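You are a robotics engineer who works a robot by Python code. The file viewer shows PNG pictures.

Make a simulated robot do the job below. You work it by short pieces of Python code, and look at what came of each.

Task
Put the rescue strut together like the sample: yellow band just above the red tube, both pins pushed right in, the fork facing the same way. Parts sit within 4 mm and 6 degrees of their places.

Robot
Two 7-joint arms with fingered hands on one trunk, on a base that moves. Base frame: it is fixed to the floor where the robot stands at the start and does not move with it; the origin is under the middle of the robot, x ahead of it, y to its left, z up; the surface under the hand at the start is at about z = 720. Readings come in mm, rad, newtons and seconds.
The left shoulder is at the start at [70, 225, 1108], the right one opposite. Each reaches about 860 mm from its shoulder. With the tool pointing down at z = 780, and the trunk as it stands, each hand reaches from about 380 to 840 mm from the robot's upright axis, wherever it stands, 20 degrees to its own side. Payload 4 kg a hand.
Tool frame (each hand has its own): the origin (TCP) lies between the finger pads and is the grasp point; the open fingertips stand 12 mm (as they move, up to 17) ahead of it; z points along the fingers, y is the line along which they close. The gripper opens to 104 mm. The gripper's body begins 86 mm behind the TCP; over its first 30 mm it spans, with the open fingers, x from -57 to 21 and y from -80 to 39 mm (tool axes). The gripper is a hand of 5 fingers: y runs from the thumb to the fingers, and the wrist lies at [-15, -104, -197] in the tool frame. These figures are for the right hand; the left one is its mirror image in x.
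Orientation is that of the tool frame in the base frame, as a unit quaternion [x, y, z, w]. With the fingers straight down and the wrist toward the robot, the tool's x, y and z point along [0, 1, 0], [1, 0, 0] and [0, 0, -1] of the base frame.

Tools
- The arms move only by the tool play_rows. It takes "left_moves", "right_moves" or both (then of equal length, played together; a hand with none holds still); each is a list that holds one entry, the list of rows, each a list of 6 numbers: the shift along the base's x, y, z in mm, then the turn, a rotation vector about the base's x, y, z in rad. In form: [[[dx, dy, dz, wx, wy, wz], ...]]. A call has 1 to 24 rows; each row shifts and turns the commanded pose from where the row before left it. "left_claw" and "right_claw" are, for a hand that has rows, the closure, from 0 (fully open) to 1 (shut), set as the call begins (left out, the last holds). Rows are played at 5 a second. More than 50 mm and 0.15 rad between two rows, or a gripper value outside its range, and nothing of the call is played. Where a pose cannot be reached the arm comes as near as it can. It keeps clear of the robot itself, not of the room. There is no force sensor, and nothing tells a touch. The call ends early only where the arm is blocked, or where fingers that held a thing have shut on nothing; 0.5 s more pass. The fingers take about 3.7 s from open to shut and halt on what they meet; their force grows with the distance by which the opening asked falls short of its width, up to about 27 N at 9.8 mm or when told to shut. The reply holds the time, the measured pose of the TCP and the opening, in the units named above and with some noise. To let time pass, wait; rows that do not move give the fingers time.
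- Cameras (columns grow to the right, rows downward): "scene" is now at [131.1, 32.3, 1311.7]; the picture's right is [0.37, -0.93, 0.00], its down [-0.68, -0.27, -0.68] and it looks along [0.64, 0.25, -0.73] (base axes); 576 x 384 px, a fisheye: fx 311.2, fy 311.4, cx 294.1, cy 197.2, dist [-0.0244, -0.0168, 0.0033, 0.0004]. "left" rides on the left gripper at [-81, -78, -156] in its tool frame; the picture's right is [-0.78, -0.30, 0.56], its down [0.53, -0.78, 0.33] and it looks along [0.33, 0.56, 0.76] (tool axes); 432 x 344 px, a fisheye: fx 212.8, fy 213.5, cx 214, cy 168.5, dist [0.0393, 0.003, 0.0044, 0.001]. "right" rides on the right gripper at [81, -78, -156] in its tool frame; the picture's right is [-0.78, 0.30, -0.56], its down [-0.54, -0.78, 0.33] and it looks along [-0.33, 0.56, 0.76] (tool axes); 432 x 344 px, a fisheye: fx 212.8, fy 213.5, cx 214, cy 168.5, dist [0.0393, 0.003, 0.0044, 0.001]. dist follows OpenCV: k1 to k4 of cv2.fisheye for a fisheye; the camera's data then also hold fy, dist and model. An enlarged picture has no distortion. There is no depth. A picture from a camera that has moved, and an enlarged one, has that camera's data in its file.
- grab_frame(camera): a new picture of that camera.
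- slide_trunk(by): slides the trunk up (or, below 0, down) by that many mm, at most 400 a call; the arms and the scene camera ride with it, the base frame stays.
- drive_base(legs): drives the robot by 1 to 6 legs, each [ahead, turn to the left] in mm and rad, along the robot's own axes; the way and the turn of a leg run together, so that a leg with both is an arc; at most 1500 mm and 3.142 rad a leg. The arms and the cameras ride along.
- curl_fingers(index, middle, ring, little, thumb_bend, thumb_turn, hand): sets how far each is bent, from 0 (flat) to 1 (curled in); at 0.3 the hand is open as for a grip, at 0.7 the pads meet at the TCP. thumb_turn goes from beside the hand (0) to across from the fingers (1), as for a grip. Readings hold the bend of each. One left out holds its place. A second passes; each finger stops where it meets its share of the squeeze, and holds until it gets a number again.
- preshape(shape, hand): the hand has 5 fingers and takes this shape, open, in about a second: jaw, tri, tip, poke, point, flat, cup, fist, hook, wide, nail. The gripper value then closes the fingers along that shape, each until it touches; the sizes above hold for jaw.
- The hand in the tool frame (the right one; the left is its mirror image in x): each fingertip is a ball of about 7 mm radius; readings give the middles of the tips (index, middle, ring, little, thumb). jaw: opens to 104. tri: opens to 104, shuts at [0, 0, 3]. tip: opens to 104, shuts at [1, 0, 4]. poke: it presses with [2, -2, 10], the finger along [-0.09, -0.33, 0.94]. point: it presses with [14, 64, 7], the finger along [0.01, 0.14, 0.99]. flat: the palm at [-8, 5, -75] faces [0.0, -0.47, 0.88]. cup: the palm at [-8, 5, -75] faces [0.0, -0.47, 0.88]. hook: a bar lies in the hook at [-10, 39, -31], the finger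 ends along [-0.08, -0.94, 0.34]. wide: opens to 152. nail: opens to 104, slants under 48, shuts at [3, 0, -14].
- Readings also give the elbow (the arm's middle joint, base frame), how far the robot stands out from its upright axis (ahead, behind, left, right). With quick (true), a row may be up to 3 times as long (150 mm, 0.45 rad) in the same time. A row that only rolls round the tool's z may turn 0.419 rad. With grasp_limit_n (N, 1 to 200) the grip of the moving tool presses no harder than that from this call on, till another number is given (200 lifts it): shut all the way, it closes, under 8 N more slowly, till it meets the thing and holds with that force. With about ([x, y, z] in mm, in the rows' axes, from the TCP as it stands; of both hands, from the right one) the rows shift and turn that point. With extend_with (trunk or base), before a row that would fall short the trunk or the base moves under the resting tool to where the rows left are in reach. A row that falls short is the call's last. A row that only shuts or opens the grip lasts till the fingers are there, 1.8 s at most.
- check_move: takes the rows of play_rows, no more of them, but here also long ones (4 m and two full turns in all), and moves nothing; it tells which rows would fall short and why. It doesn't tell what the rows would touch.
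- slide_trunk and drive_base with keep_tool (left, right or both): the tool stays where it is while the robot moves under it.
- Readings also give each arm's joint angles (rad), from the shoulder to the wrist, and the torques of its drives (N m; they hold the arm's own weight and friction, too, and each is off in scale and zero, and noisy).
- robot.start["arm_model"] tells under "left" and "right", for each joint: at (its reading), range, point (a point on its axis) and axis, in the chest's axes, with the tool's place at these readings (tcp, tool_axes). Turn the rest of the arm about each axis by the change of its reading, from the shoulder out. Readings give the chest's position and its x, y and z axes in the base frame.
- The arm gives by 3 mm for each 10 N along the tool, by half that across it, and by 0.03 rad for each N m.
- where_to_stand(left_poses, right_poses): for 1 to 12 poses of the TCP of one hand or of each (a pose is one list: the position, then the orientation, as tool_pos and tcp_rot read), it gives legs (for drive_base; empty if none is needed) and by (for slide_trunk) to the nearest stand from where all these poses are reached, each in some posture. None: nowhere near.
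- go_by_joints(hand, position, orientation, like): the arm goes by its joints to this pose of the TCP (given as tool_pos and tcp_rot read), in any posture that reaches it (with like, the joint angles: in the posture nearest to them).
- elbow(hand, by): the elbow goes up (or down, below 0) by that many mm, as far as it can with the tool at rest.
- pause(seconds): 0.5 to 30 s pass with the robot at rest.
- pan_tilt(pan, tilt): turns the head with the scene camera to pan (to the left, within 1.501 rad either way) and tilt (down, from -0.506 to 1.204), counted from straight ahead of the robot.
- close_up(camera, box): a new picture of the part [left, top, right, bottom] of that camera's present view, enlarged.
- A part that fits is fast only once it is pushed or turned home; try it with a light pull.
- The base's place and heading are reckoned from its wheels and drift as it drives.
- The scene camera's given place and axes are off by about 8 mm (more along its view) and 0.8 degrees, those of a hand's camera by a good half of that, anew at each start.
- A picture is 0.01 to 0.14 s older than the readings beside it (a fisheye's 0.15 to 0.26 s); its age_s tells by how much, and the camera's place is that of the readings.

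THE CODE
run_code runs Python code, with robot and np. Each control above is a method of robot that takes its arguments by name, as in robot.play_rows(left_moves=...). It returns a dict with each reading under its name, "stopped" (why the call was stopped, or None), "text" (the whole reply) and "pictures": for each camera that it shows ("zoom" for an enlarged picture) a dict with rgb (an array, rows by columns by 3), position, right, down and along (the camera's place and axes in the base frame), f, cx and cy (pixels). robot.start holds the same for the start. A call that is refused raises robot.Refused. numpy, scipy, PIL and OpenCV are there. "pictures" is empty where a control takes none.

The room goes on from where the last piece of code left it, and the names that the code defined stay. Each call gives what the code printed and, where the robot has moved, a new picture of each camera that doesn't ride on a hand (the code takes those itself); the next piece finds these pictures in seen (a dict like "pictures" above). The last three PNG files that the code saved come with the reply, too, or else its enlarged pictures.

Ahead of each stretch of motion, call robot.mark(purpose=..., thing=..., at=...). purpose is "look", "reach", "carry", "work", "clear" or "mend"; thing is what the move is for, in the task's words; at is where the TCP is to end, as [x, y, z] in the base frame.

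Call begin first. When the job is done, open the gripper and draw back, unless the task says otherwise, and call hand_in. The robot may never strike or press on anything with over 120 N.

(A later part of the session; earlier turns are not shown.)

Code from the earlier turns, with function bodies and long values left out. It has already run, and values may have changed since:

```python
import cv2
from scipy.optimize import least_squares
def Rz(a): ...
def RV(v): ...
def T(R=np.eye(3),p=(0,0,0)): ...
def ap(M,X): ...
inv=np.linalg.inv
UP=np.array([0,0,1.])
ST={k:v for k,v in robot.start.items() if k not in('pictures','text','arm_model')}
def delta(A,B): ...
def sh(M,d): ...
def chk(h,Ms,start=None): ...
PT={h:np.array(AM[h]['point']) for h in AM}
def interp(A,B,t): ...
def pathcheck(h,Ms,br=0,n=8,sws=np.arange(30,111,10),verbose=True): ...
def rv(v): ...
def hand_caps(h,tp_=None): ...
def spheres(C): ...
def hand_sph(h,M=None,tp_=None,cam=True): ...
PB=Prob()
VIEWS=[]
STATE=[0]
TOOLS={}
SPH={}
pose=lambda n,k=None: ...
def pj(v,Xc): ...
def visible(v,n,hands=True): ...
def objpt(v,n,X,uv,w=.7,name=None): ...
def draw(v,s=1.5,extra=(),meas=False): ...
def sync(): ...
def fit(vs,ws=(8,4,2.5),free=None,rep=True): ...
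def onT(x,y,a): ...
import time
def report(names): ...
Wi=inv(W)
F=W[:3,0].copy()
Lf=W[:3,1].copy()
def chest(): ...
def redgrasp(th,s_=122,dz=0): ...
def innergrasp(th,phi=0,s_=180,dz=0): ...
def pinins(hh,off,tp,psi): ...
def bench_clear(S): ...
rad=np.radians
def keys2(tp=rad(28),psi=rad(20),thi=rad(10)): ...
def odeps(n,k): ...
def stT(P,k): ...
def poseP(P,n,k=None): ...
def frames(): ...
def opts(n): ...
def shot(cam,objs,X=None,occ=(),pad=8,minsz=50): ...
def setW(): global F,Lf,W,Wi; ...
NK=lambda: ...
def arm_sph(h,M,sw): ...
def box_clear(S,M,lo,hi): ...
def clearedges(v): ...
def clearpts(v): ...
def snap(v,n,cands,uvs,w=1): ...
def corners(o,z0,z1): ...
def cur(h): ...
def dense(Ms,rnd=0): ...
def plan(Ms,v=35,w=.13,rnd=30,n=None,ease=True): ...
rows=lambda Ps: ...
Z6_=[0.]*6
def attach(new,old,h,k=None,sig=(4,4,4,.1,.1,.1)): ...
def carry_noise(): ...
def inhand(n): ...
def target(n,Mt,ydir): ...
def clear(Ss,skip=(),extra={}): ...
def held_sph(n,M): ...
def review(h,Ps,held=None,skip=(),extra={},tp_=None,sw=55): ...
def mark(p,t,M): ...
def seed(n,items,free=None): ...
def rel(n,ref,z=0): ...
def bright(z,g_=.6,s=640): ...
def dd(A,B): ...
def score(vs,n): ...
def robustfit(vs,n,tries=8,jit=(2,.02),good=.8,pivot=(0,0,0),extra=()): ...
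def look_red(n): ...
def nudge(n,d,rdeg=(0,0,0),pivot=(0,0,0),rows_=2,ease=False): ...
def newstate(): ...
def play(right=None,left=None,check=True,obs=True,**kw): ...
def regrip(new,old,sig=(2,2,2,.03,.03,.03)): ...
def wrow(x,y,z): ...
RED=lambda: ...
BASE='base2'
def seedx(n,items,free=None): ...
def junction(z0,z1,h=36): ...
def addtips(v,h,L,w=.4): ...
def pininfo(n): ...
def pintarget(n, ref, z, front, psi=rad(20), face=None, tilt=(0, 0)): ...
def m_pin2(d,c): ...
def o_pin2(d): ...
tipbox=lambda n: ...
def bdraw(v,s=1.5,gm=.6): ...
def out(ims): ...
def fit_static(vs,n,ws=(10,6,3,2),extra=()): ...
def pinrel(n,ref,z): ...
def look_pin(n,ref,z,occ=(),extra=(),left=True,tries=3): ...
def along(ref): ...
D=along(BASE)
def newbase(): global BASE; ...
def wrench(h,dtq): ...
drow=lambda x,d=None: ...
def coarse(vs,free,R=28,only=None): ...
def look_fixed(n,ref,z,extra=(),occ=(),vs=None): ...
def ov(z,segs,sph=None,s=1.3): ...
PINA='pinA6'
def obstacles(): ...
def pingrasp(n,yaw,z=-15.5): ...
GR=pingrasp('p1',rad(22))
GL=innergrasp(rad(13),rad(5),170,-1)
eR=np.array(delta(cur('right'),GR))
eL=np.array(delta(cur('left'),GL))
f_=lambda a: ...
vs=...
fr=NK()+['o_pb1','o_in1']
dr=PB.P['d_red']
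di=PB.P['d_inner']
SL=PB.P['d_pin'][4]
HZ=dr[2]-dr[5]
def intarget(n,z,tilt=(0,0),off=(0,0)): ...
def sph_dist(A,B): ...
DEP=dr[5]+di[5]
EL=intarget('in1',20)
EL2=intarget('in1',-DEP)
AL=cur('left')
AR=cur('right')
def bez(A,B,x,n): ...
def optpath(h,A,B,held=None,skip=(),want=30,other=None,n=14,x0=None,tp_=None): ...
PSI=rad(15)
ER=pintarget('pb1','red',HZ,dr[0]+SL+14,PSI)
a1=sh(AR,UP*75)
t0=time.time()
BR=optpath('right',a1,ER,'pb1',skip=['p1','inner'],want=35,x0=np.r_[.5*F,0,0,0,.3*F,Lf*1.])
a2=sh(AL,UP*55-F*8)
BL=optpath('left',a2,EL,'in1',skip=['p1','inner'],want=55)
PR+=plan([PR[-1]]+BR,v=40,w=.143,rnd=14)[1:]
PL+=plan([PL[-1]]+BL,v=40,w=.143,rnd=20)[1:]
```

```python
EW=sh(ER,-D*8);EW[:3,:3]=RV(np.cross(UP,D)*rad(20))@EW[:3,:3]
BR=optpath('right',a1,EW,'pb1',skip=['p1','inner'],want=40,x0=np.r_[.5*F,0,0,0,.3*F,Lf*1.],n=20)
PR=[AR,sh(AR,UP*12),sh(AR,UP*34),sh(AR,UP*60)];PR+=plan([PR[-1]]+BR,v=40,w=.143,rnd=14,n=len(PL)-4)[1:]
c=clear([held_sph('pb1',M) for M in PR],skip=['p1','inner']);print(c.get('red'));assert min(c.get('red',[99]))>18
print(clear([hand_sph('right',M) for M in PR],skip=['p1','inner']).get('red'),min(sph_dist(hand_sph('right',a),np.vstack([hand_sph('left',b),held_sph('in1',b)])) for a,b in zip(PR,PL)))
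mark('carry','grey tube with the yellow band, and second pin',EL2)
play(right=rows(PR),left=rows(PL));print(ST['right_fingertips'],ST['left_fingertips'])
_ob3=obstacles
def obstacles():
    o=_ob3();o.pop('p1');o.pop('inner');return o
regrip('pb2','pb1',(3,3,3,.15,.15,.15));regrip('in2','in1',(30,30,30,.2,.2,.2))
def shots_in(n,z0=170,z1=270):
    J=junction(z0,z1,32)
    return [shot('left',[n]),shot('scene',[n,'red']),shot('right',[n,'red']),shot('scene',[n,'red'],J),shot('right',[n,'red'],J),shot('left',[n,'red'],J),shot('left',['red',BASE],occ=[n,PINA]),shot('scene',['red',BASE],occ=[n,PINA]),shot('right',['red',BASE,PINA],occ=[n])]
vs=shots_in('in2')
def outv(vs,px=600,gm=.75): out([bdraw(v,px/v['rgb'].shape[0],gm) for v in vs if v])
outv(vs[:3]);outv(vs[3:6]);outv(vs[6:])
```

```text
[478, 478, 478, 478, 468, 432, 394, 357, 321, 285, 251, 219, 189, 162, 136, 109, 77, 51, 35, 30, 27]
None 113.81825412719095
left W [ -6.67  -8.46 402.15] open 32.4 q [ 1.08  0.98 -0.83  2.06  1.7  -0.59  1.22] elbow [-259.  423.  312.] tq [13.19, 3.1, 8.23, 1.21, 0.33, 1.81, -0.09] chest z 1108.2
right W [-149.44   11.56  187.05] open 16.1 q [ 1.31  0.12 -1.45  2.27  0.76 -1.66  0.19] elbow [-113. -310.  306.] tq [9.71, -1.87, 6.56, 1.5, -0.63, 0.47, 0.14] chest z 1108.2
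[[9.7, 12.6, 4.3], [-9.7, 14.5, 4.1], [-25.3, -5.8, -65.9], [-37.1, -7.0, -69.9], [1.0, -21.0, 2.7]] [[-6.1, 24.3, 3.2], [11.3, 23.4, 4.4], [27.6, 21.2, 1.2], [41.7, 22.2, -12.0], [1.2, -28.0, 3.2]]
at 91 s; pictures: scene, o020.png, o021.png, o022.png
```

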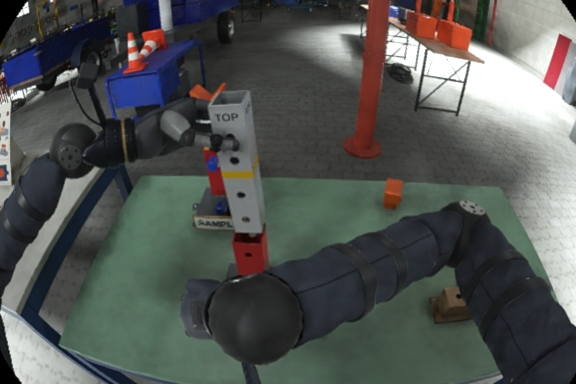

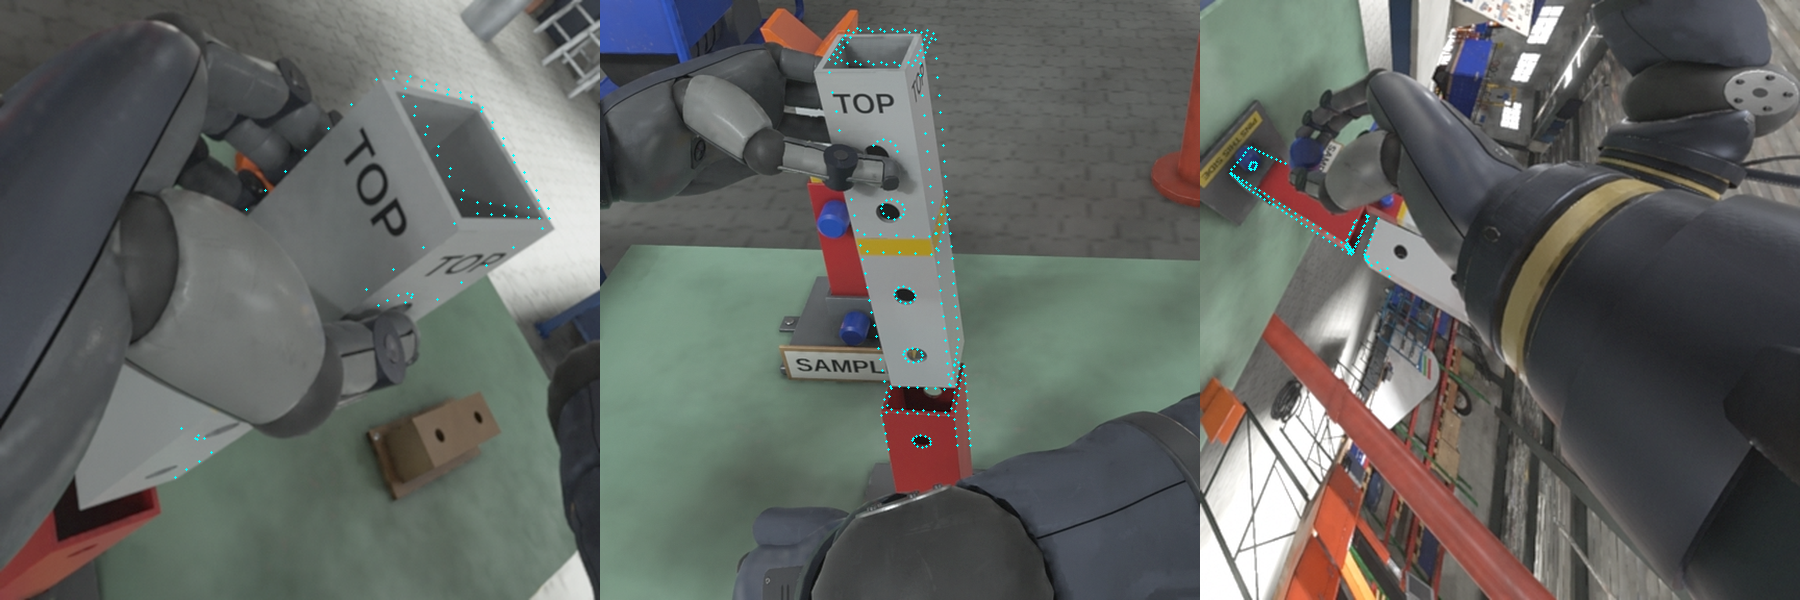

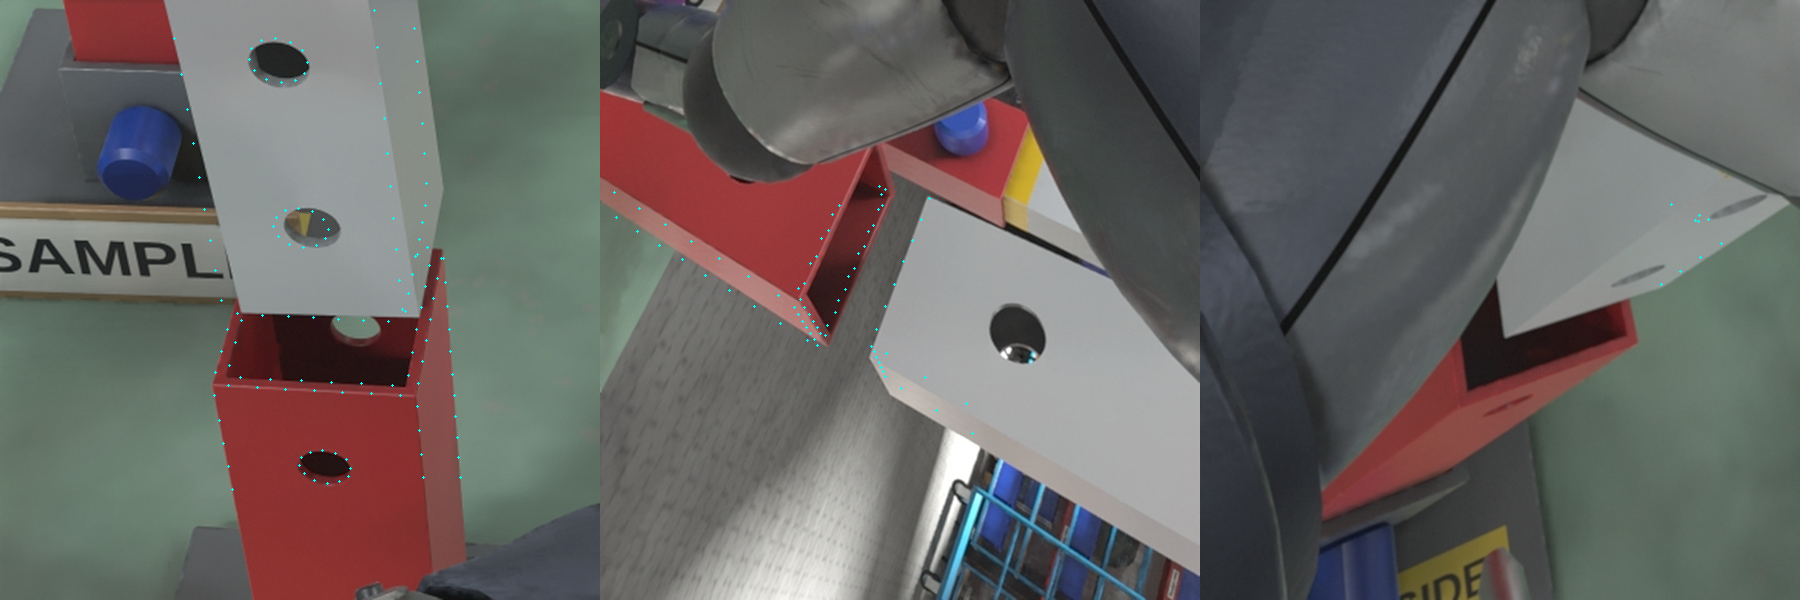

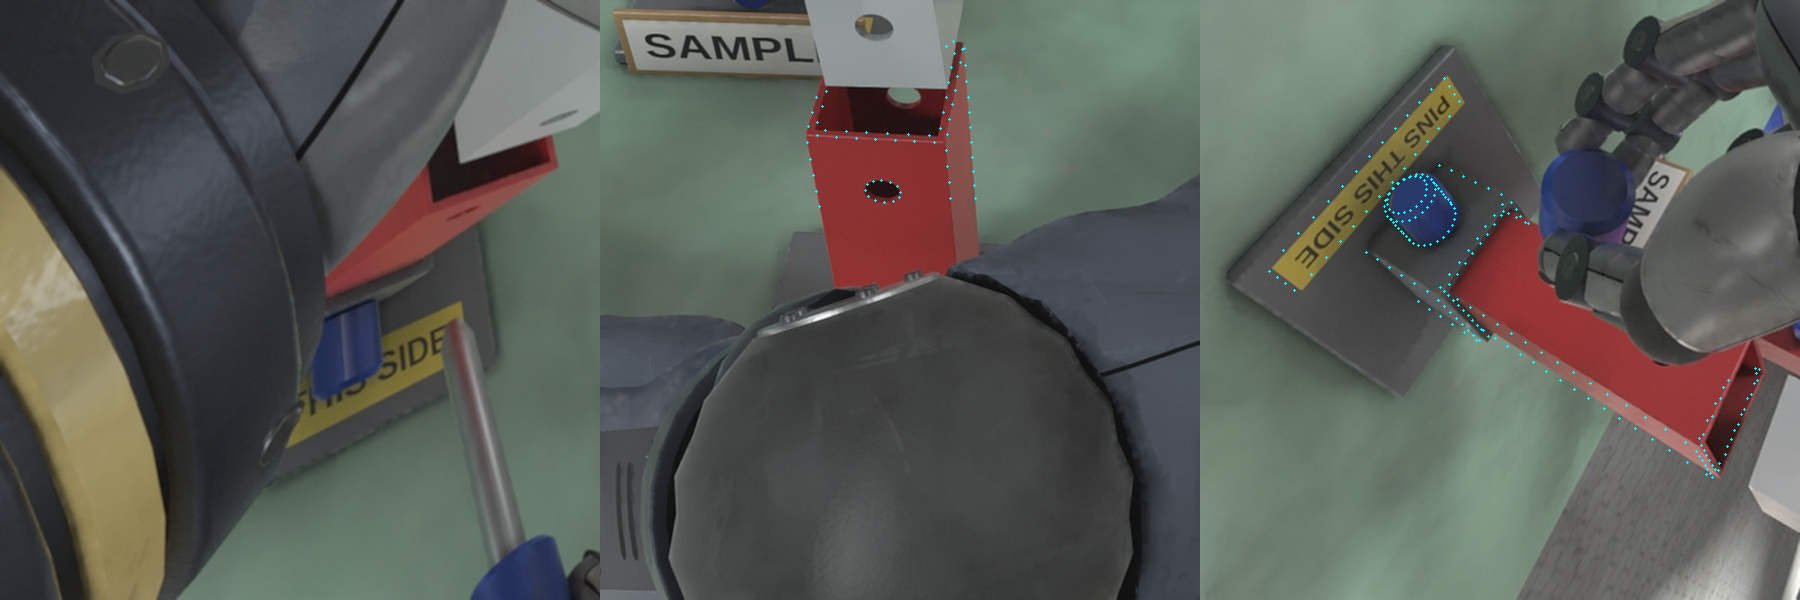

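```python
POLY={'left':np.array([(-200,420),(100,425),(180,335),(240,275),(300,252),(337,272),(330,345),(307,375),(292,470),(273,547),(218,602),(218,900),(-200,900)],np.float32)/2,
      'right':np.array([(1100,400),(750,425),(700,365),(640,300),(570,265),(532,285),(537,350),(577,380),(582,470),(597,542),(648,592),(655,900),(1100,900)],np.float32)/2}
def own_sph(h,M):
    C=[c for c in hand_caps(h)[:-4] if c[2]!=14];S=spheres(C);S[:,3]-=1;S[:,:3]=ap(M,S[:,:3]);return S
def arm_now(h):
    E=np.array(ST[h+'_elbow']);Wr=ap(TOOLS[h,STATE[0]],[15 if h=='left' else -15,-104.4,-197.3]);return spheres([(E,(E+Wr)/2,45),((E+Wr)/2,Wr,38)])
def setmasks():
    k=STATE[0]
    for h in('left','right'):
        S=hand_sph(h,TOOLS[h,k]);S[S[:,3]>39,3]-=7;SPH[h,k]=(own_sph(h,TOOLS[h,k]),np.vstack([S,arm_now(h)]))
_ns3=newstate
def newstate(): k=_ns3();setmasks();return k
_vis=visible
def visible(v,n,hands=True):
    idx,uv,nr=_vis(v,n,hands);h=v['cam']
    if h in POLY and len(idx):
        x=(uv-[v['cx'],v['cy']])/v['f'];r=np.linalg.norm(x,axis=1);t=np.arctan(r);td=t*(1+.0393*t**2+.003*t**4+.0044*t**6+.001*t**8);q=x*(td/r)[:,None]*[212.8,213.5]+[214,168.5]
        ok=np.array([cv2.pointPolygonTest(POLY[h],(float(a),float(b)),False)<0 for a,b in q]);return idx[ok],uv[ok],nr[ok]
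    return idx,uv,nr
setmasks()
def shots_in(n,z0=170,z1=270,pin=None):
    J=junction(z0,z1,32);oc=[PINA]+([pin] if pin else [])
    return [v for v in [shot('scene',[n,'red'],J,occ=oc),shot('right',[n,'red'],J,occ=oc),shot('left',[n,'red'],J,occ=oc),shot('left',[n],occ=['red']),shot('scene',[n,'red'],junction(150,float(ap(inv(pose(BASE))@pose(n),[0,0,225])[2]),25),occ=oc),shot('right',['red',BASE,PINA],occ=[n]+oc),shot('left',[BASE,PINA],occ=[n,'red']+oc),shot('scene',['fork0'])] if v]
vs=shots_in('in2',pin='pb2')
def fit_in(vs,n,extra=()):
    fr=NK()+['o_'+n]+list(extra);coarse(vs,fr);fit(vs,(10,8,6,4,3,2,2),free=fr);print('score',round(score(vs,n),2),round(score(vs,'red'),2));M=rel(n,'red',dr[2]);outv(vs[:3]);return M
M=fit_in(vs,'in2');outv(vs[3:6]);report(NK()+['o_in2'])
```

```text
184 scene [('in2', 64, 0.58), ('red', 74, 0.49)]
185 right [('in2', 45, 0.69), ('red', 49, 0.38)]
186 left [('in2', 42, 0.23), ('red', 59, 0.47)]
187 left [('in2', 109, 0.21)]
188 scene [('in2', 183, 0.23), ('red', 71, 0.34)]
189 right [('red', 65, 0.28), ('base126', 85, 0.3), ('pinA6', 66, 0.43)]
190 left [('base126', 39, 0.6), ('pinA6', 45, 0.47)]
191 scene [('fork0', 108, 0.39)]
score 0.84 0.78
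in2 in red pos [ 6.05 -4.11 18.07] rot deg [-2.55 -1.4  -0.39]
n_scene_30 (array([0.06, 0.94, 0.35]), array([0.11, 0.02, 0.05])) sd [0.38 0.57 0.35 0.   0.   0.  ]
n_left_30 (array([ 2.17,  0.77, -4.  ]), array([0.14, 0.49, 0.4 ])) sd [0.26 0.26 0.4  0.   0.   0.  ]
n_right_30 (array([ 0.84, -0.56,  2.03]), array([ 0.24,  0.07, -0.03])) sd [0.43 0.3  0.29 0.   0.   0.  ]
o_in2 (array([-1.14,  2.49,  8.94]), array([-0.11, -2.97,  1.41])) sd [0.19 0.11 0.28 0.   0.   0.  ]
at 91 s; pictures: o023.png, o024.png
```

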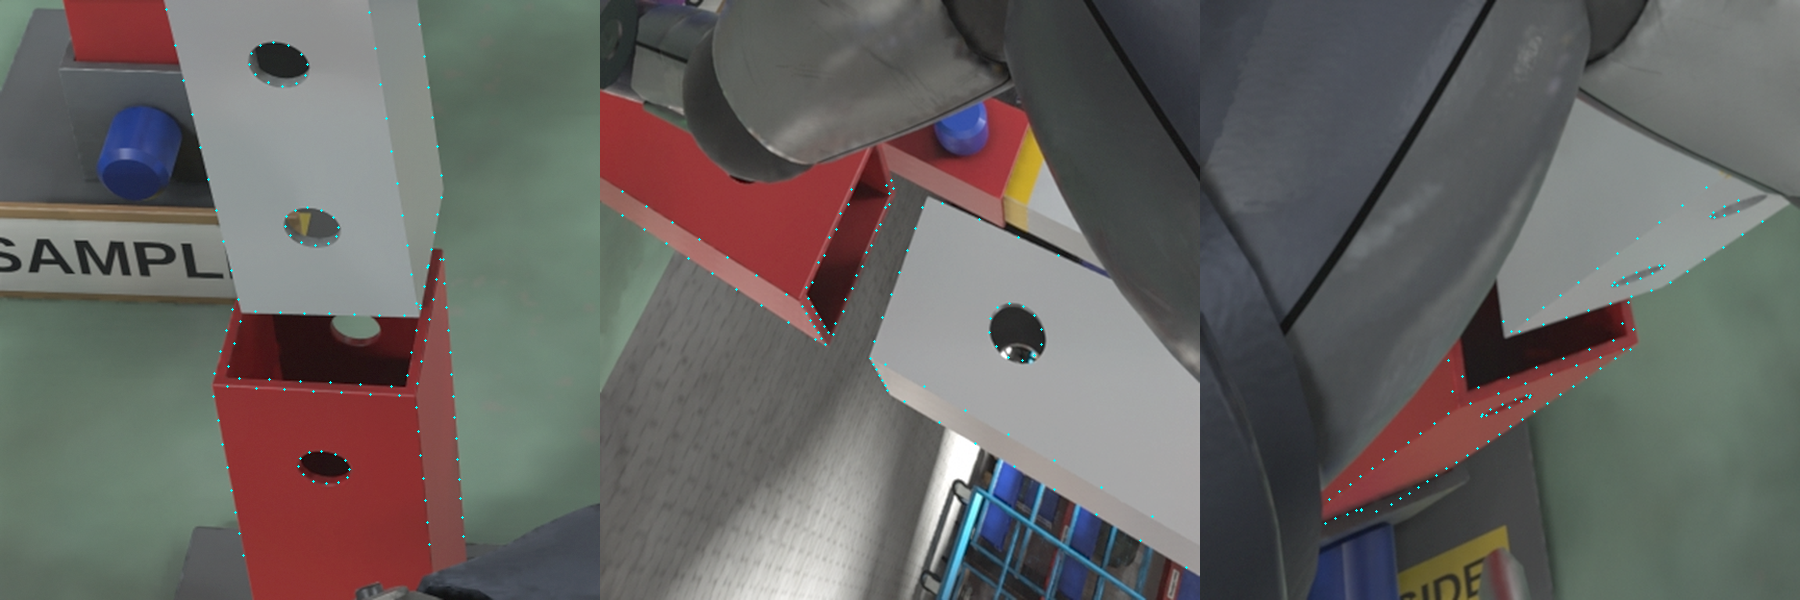

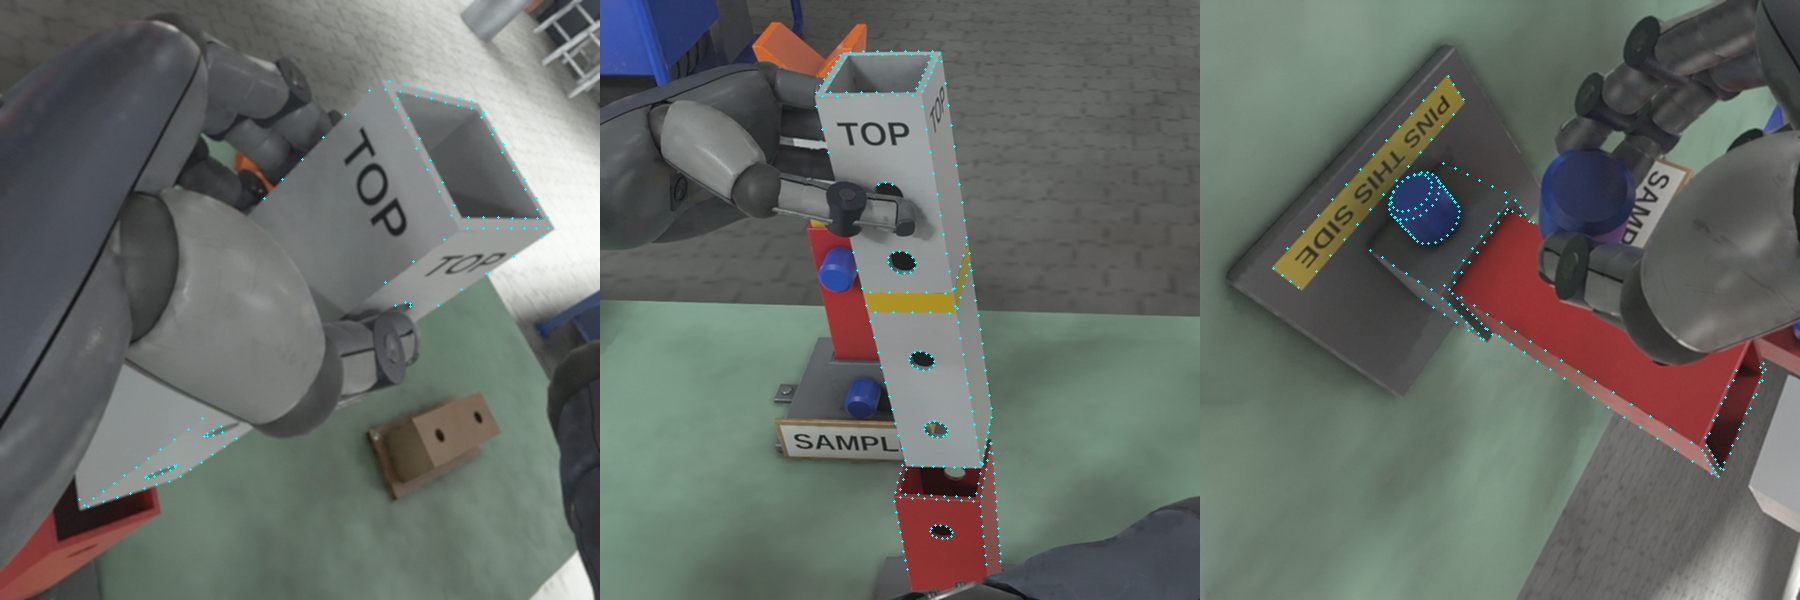

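```python
fit(vs,(3,2),rep=False);report(['d_red','d_inner','cal_left']);rel('in2','red',dr[2])
E=intarget('in2',6,(-4,-4),(2,-2))
play(left=rows(plan([cur('left'),E],n=3)));carry_noise()
regrip('in3','in2',(5,5,5,.03,.03,.03));vs=shots_in('in3',pin='pb2');M=fit_in(vs,'in3')
def cornersrel(M,a): print('corners NL,NR,FL,FR',ap(M,[(-a,a,0),(-a,-a,0),(a,a,0),(a,-a,0)]).round(1).tolist())
cornersrel(M,di[0])
```

```text
d_red [ 24.89  22.05 200.18   6.49  30.33  29.37] sd [0.02 0.03 0.21 0.04 0.13 0.08]
d_inner [ 21.57  18.5  220.82   6.3   30.19  80.26 140.54 175.65 111.29 123.35] sd [0.03 0.12 0.22 0.05 0.17 0.19 0.23 0.24 0.18 0.19]
cal_left (array([-3.8 , -0.06,  4.31]), array([-0.16,  0.22,  0.29])) sd [0.38 0.39 0.51 0.   0.   0.  ]
in2 in red pos [ 6.08 -4.08 18.01] rot deg [-2.52 -1.42 -0.35]
left W [-16.3   -2.73 390.55] open 32.4 q [ 0.99  1.03 -0.8   2.11  1.73 -0.51  1.13] elbow [-279.  430.  304.] tq [13.43, 3.03, 7.94, 1.74, 0.32, 1.69, -0.11] chest z 1108.2
192 scene [('in3', 76, 0.23), ('red', 66, 0.46)]
193 right [('in3', 53, 0.19), ('red', 33, 0.12)]
194 left [('in3', 34, 0.13), ('red', 45, 0.3)]
195 left [('in3', 102, 0.14)]
196 scene [('in3', 184, 0.23), ('red', 60, 0.36)]
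197 right [('red', 49, 0.12), ('base126', 82, 0.17), ('pinA6', 70, 0.31)]
198 left [('base126', 28, 0.69), ('pinA6', 42, 0.49)]
199 scene [('fork0', 109, 0.32)]
score 0.92 0.71
in3 in red pos [-1.77 -4.07  8.29] rot deg [-3.9  -2.72  0.24]
corners NL,NR,FL,FR [[-23.4, 17.3, 5.8], [-23.3, -25.7, 8.7], [19.7, 17.6, 7.8], [19.8, -25.5, 10.8]]
at 92 s; pictures: scene, o025.png
```

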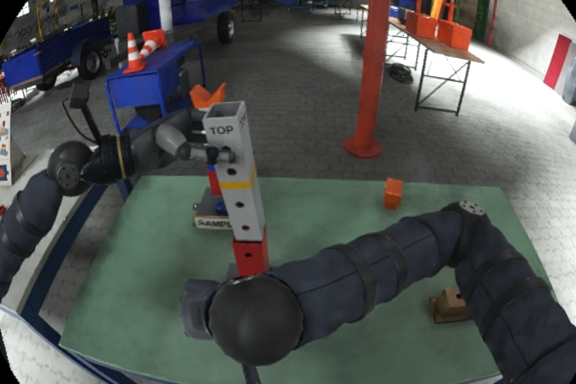

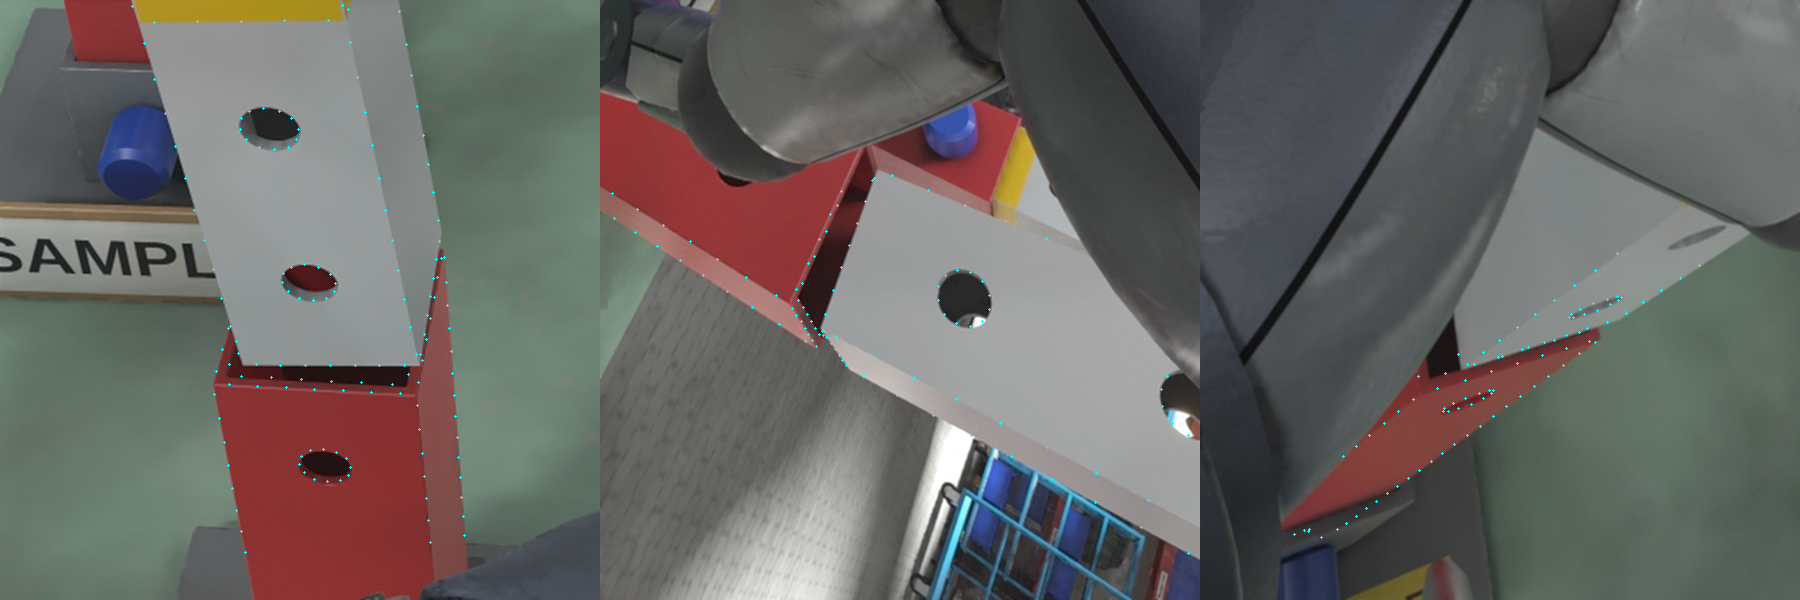

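```python
report(['o_in3']+NK());print('hand error',dd(E,cur('left')))
nudge('in3',(3.8,1.8,-4.2),(0,-.9,0),rows_=2)
regrip('in4','in3',(5,5,5,.03,.03,.03));vs=shots_in('in4',pin='pb2');M=fit_in(vs,'in4');cornersrel(M,di[0]);report(['o_in4'])
```

```text
o_in3 (array([ 0.23, -0.35, -1.19]), array([-0.28,  0.35, -0.2 ])) sd [0.18 0.11 0.26 0.   0.   0.  ]
n_scene_31 (array([ 0.19,  0.43, -0.32]), array([ 0.04, -0.02, -0.06])) sd [0.38 0.55 0.35 0.   0.   0.  ]
n_left_31 (array([-1.81,  0.31,  0.65]), array([ 0.15, -0.07, -0.73])) sd [0.27 0.26 0.39 0.   0.   0.  ]
n_right_31 (array([0.02, 0.17, 0.24]), array([-0.07, -0.01,  0.06])) sd [0.44 0.28 0.32 0.   0.   0.  ]
hand error [-0.2  -2.55  2.4  -0.15  1.19 -0.14]
left W [-15.3    0.64 387.85] open 32.4 q [ 0.98  1.03 -0.8   2.11  1.74 -0.5   1.1 ] elbow [-281.  432.  300.] tq [13.05, 3.55, 7.82, 1.79, 0.2, 1.77, -0.03] chest z 1108.2
cmd [ 1.12  1.8  -4.29  0.   -0.9  -0.  ] 
read [ 1.    3.38 -2.7  -0.05 -0.4  -0.09]
200 scene [('in4', 76, 0.27), ('red', 69, 0.26)]
201 right [('in4', 52, 0.66), ('red', 33, 0.52)]
202 left [('in4', 42, 0.21), ('red', 53, 0.27)]
203 left [('in4', 112, 0.16)]
204 scene [('in4', 189, 0.14), ('red', 66, 0.19)]
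205 right [('red', 48, 0.21), ('base126', 81, 0.17), ('pinA6', 70, 0.32)]
206 left [('base126', 34, 0.8), ('pinA6', 50, 0.36)]
207 scene [('fork0', 107, 0.36)]
score 0.91 0.76
in4 in red pos [0.25 0.02 4.14] rot deg [-3.   -3.52  0.27]
corners NL,NR,FL,FR [[-21.3, 21.4, 1.7], [-21.2, -21.7, 4.0], [21.7, 21.7, 4.3], [21.8, -21.4, 6.6]]
o_in4 (array([ 0.18, -1.07, -2.64]), array([ 0.06,  0.87, -0.33])) sd [0.18 0.1  0.25 0.   0.   0.  ]
at 93 s; pictures: scene, o026.png
```

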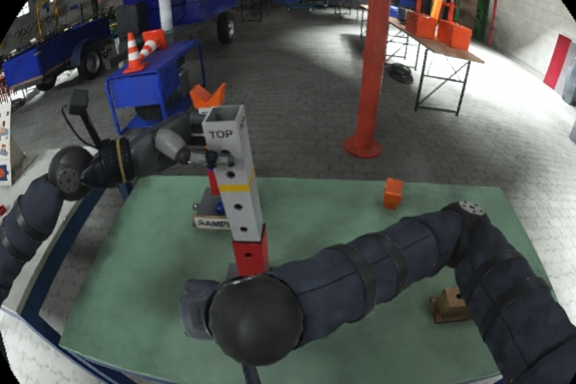

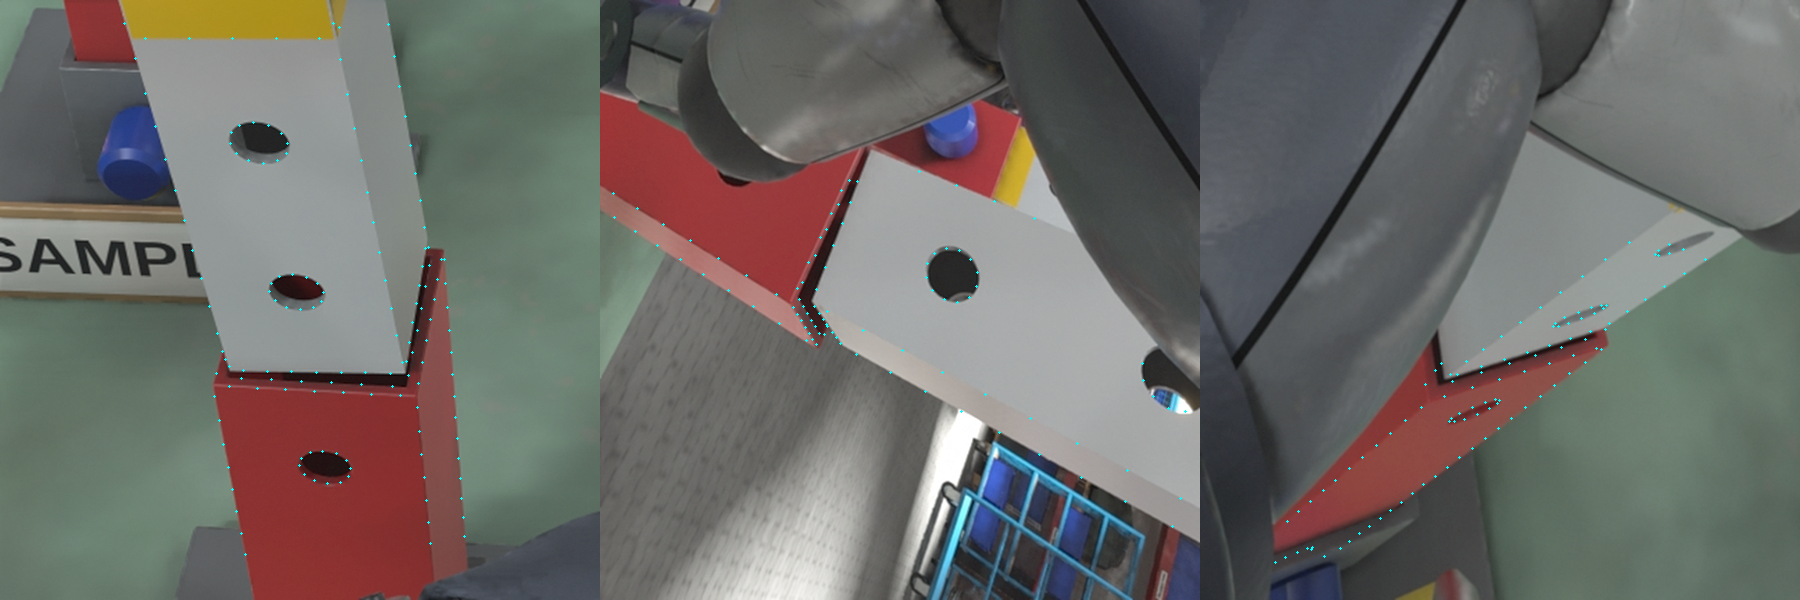

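```python
RD=pose('red');RD=(RD@T(Rz(np.pi) if RD[:3,0]@F<0 else np.eye(3)))[:3,:3]
rrow=lambda x,y,z:[float(v) for v in RD@[x,y,z]]+[0.,0.,0.]
play(left=[rrow(1.3,-1.6,-1.0),rrow(0,0,-2.2)]);carry_noise()
regrip('in5','in4',(5,5,5,.03,.03,.03));vs=shots_in('in5',pin='pb2');M=fit_in(vs,'in5');cornersrel(M,di[0]);report(['o_in5'])
```

```text
left W [-13.18  -1.02 383.85] open 32.4 q [ 0.97  1.02 -0.8   2.1   1.74 -0.5   1.09] elbow [-280.  431.  298.] tq [12.99, 3.14, 7.85, 1.97, 0.21, 1.77, -0.04] chest z 1108.2
208 scene [('in5', 76, 0.19), ('red', 67, 0.25)]
209 right [('in5', 53, 0.19), ('red', 30, 0.25)]
210 left [('in5', 43, 0.16), ('red', 53, 0.26)]
211 left [('in5', 110, 0.14)]
212 scene [('in5', 189, 0.18), ('red', 66, 0.27)]
213 right [('red', 47, 0.27), ('base126', 82, 0.17), ('pinA6', 69, 0.3)]
214 left [('base126', 32, 0.42), ('pinA6', 50, 0.39)]
215 scene [('fork0', 110, 0.33)]
score 0.91 0.76
in5 in red pos [1.87 0.28 0.68] rot deg [-2.54 -3.4   0.24]
corners NL,NR,FL,FR [[-19.7, 21.7, -1.6], [-19.6, -21.4, 0.4], [23.3, 21.9, 1.0], [23.5, -21.2, 2.9]]
o_in5 (array([-0.04, -0.36, -1.27]), array([ 0.06,  0.43, -0.1 ])) sd [0.18 0.1  0.26 0.   0.   0.  ]
at 93 s; pictures: scene, o027.png
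```

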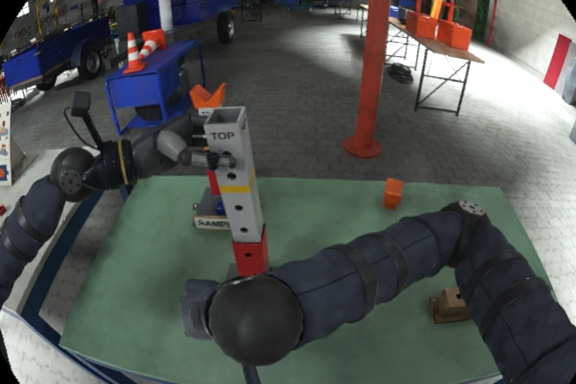

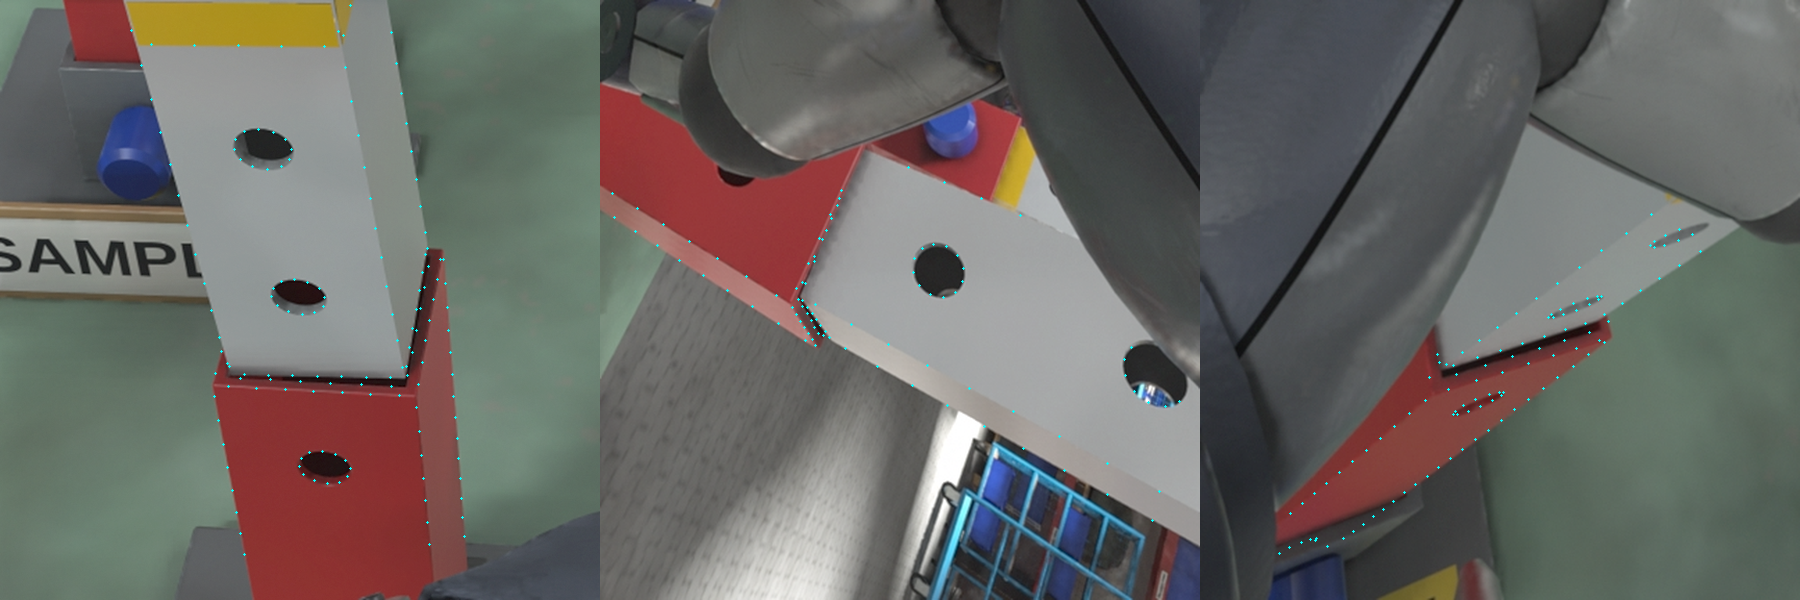

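```python
tqL=np.array(ST['left_joint torques'])
play(left=[rrow(-3.8,.6,-.3),rrow(-.3,0,-2),rrow(0,0,-3.7)]);carry_noise();print(wrench('left',np.array(ST['left_joint torques'])-tqL))
regrip('in6','in5',(5,5,5,.03,.03,.03));regrip('red','red',(.5,.5,.2,.015,.015,.01))
for v in VIEWS: PB.blocks.pop((v['id'],'red'),None)
vs=shots_in('in6',pin='pb2');M=fit_in(vs,'in6',extra=['o_red']);cornersrel(M,di[0]);report(['o_in6','o_red'])
vp=[shot('right',['pb2'],ap(pose('pb2'),corners(14,-27,3))),shot('left',['pb2'],pad=15)];outv(vp,700);print(ST['right_fingertips'])
```

```text
left W [-18.92  -0.2  378.25] open 32.7 q [ 0.95  1.03 -0.8   2.12  1.74 -0.48  1.09] elbow [-285.  430.  294.] tq [12.56, 3.9, 7.82, 2.5, 0.38, 1.79, -0.08] chest z 1108.1
[-3.77  3.71 -1.63 -0.55 -0.25  0.11]
216 scene [('in6', 77, 0.27), ('red', 59, 0.33)]
217 right [('in6', 46, 0.2), ('red', 30, 0.15)]
218 left [('in6', 40, 0.17), ('red', 49, 0.25)]
219 left [('in6', 105, 0.17)]
220 scene [('in6', 182, 0.19), ('red', 65, 0.26)]
221 right [('red', 49, 0.15), ('base126', 83, 0.14), ('pinA6', 70, 0.32)]
222 left [('base126', 35, 0.81), ('pinA6', 51, 0.41)]
223 scene [('fork0', 107, 0.31)]
score 0.91 0.7
in6 in red pos [ 0.08  0.41 -2.93] rot deg [-2.63 -3.7   0.38]
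corners NL,NR,FL,FR [[-21.6, 21.8, -5.3], [-21.3, -21.3, -3.3], [21.5, 22.1, -2.5], [21.7, -21.0, -0.6]]
o_in6 (array([ 0.1 ,  0.87, -0.23]), array([-0.14,  0.04,  0.3 ])) sd [0.19 0.11 0.27 0.   0.   0.  ]
o_red (array([0.09, 0.03, 0.05]), array([ 0.  ,  0.26, -0.04])) sd [0.34 0.27 0.18 0.   0.   0.  ]
[[10.0, 12.5, 3.6], [-12.1, 14.3, 3.9], [-25.3, -5.8, -65.9], [-37.1, -7.0, -69.9], [0.3, -19.4, 2.0]]
at 94 s; pictures: scene, o028.png, o029.png
```

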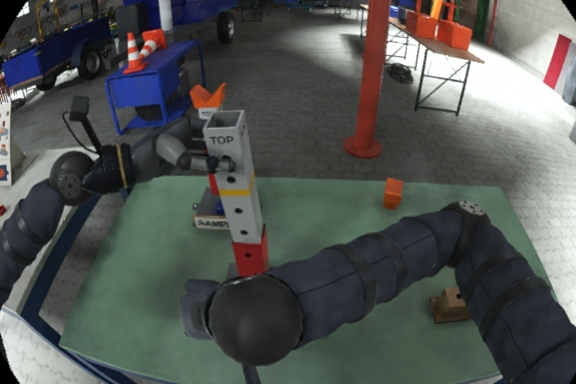

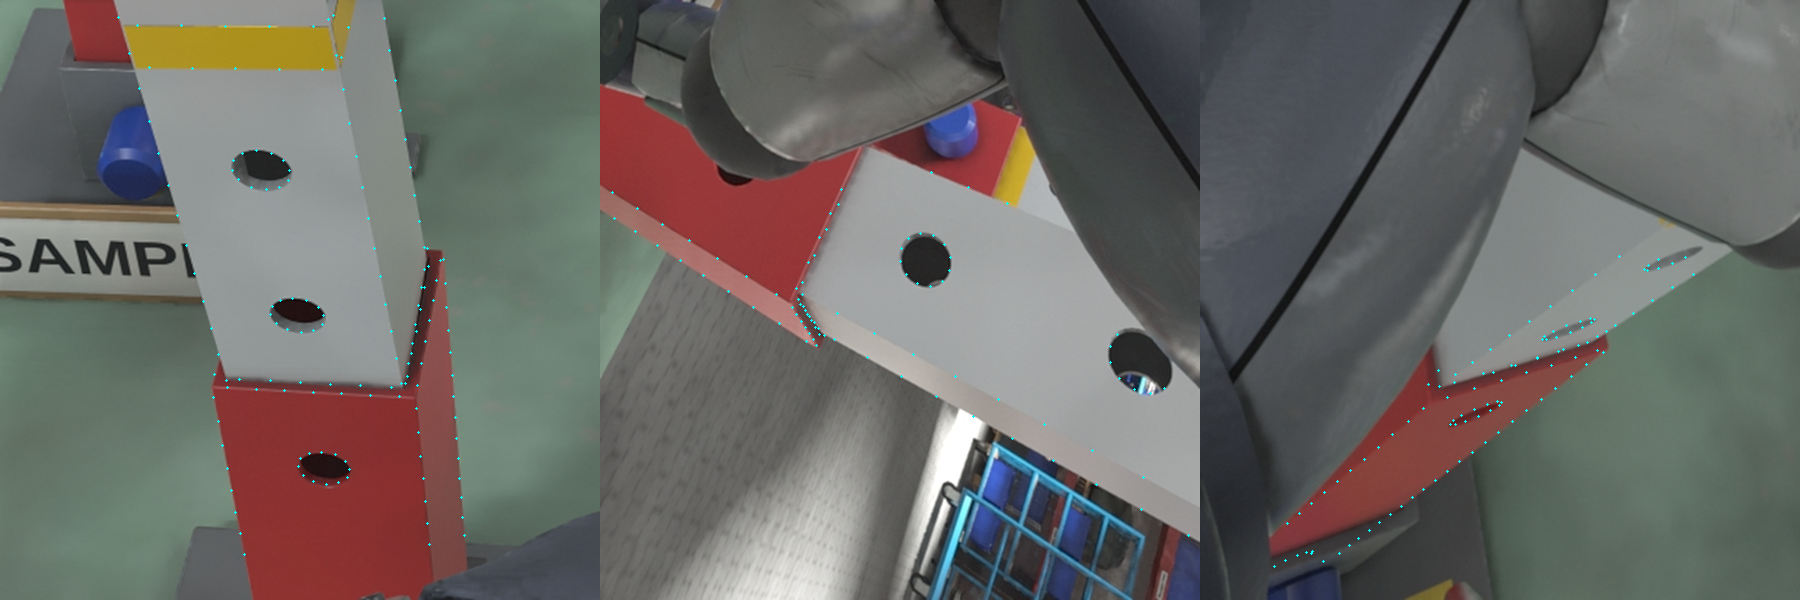

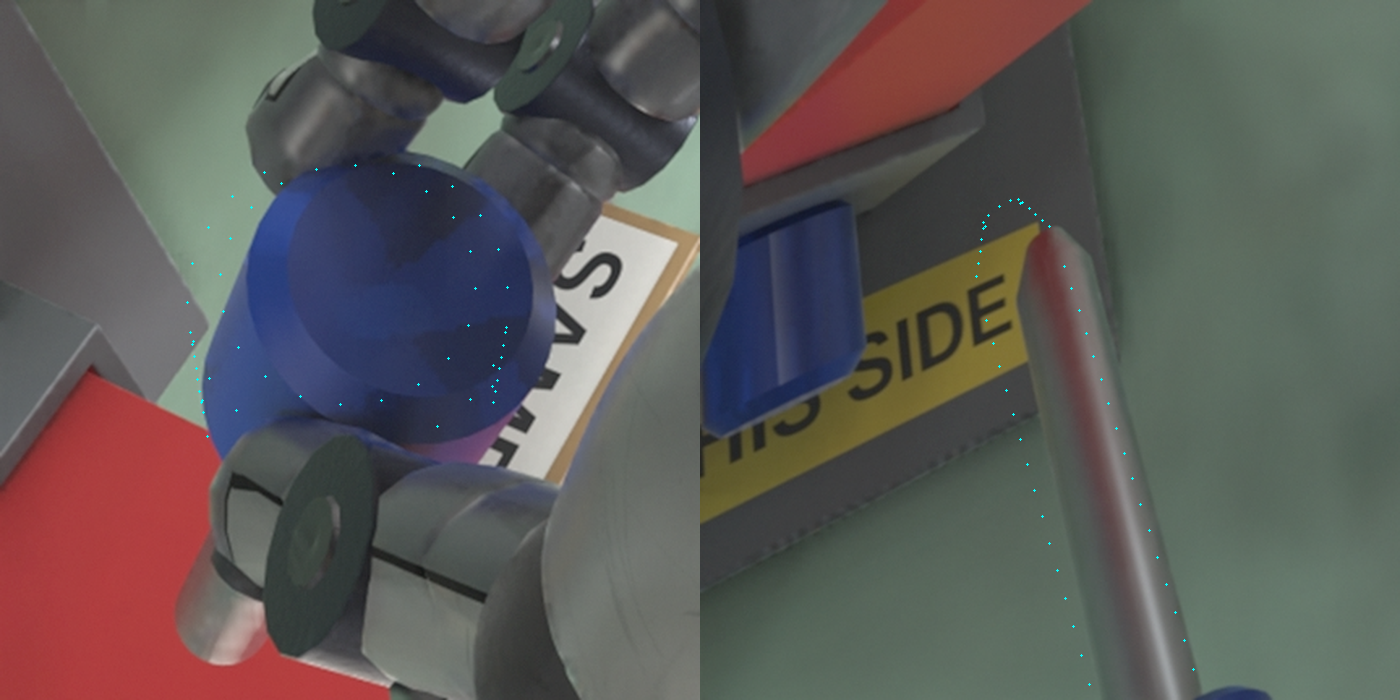

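```python
s_=432/700
seedx('pb2',[(vp[0],(0,0,-27.1),(409*s_,278*s_)),(vp[0],(0,0,70),(224*s_,616*s_)),(vp[1],(0,0,SL),(350*s_,238*s_)),(vp[1],(0,0,3),(445*s_,700*s_))])
fit(vp,(14,10,6,4,2,2),free=['o_pb2']);pininfo('pb2');pinrel('pb2','red',HZ);outv(vp,700)
for ps in(10,20,30):
  for pit in(0,4,8):
    E=pintarget('pb2','red',HZ,dr[0]+SL+6,rad(ps));tipw=ap(E@inhand('pb2'),[0,0,SL]);R=RV(np.cross(UP,D)*rad(pit));E=T(R,tipw-R@tipw)@E
    print(ps,pit,ap(inv(chest())@E,[-15,-104.4,-197.3]),chk('right',[E,sh(E,-D*5)],cur('right'))['text'].split('\n')[0][:140])
```

```text
seed res [[2.0, 4.0], [-6.0, 3.0], [-9.0, -12.0], [1.0, 12.0]]
224 right [('pb2', 56, 0.1)]
225 left [('pb2', 51, 0.51)]
pin dir in tool [-0.4  -0.07  0.92] origin [-8.98 -2.42 17.58] 
tips in pin frame (r,z) [(np.float64(18.0), np.float64(-21.3)), (np.float64(18.0), np.float64(-12.4)), (np.float64(18.3), np.float64(-16.8))]
tip [-58.23  -8.07 -44.51] origin [-124.39    2.62   -6.75] yaw -9.18 pitch(up) -29.40
10 0 [189.96  -9.25 -97.27] every row is in reach
10 4 [198.17 -10.13 -79.13] every row is in reach
10 8 [207.61 -11.15 -61.61] every row is in reach
20 0 [191.98  11.16 -82.05] every row is in reach
20 4 [201.24  10.16 -63.94] every row is in reach
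20 8 [211.74   9.03 -46.52] every row is in reach
30 0 [194.24  33.88 -70.62] every row is in reach
30 4 [204.29  32.8  -52.52] every row is in reach
30 8 [215.58  31.58 -35.17] every row is in reach
at 94 s; pictures: scene, o030.png
```

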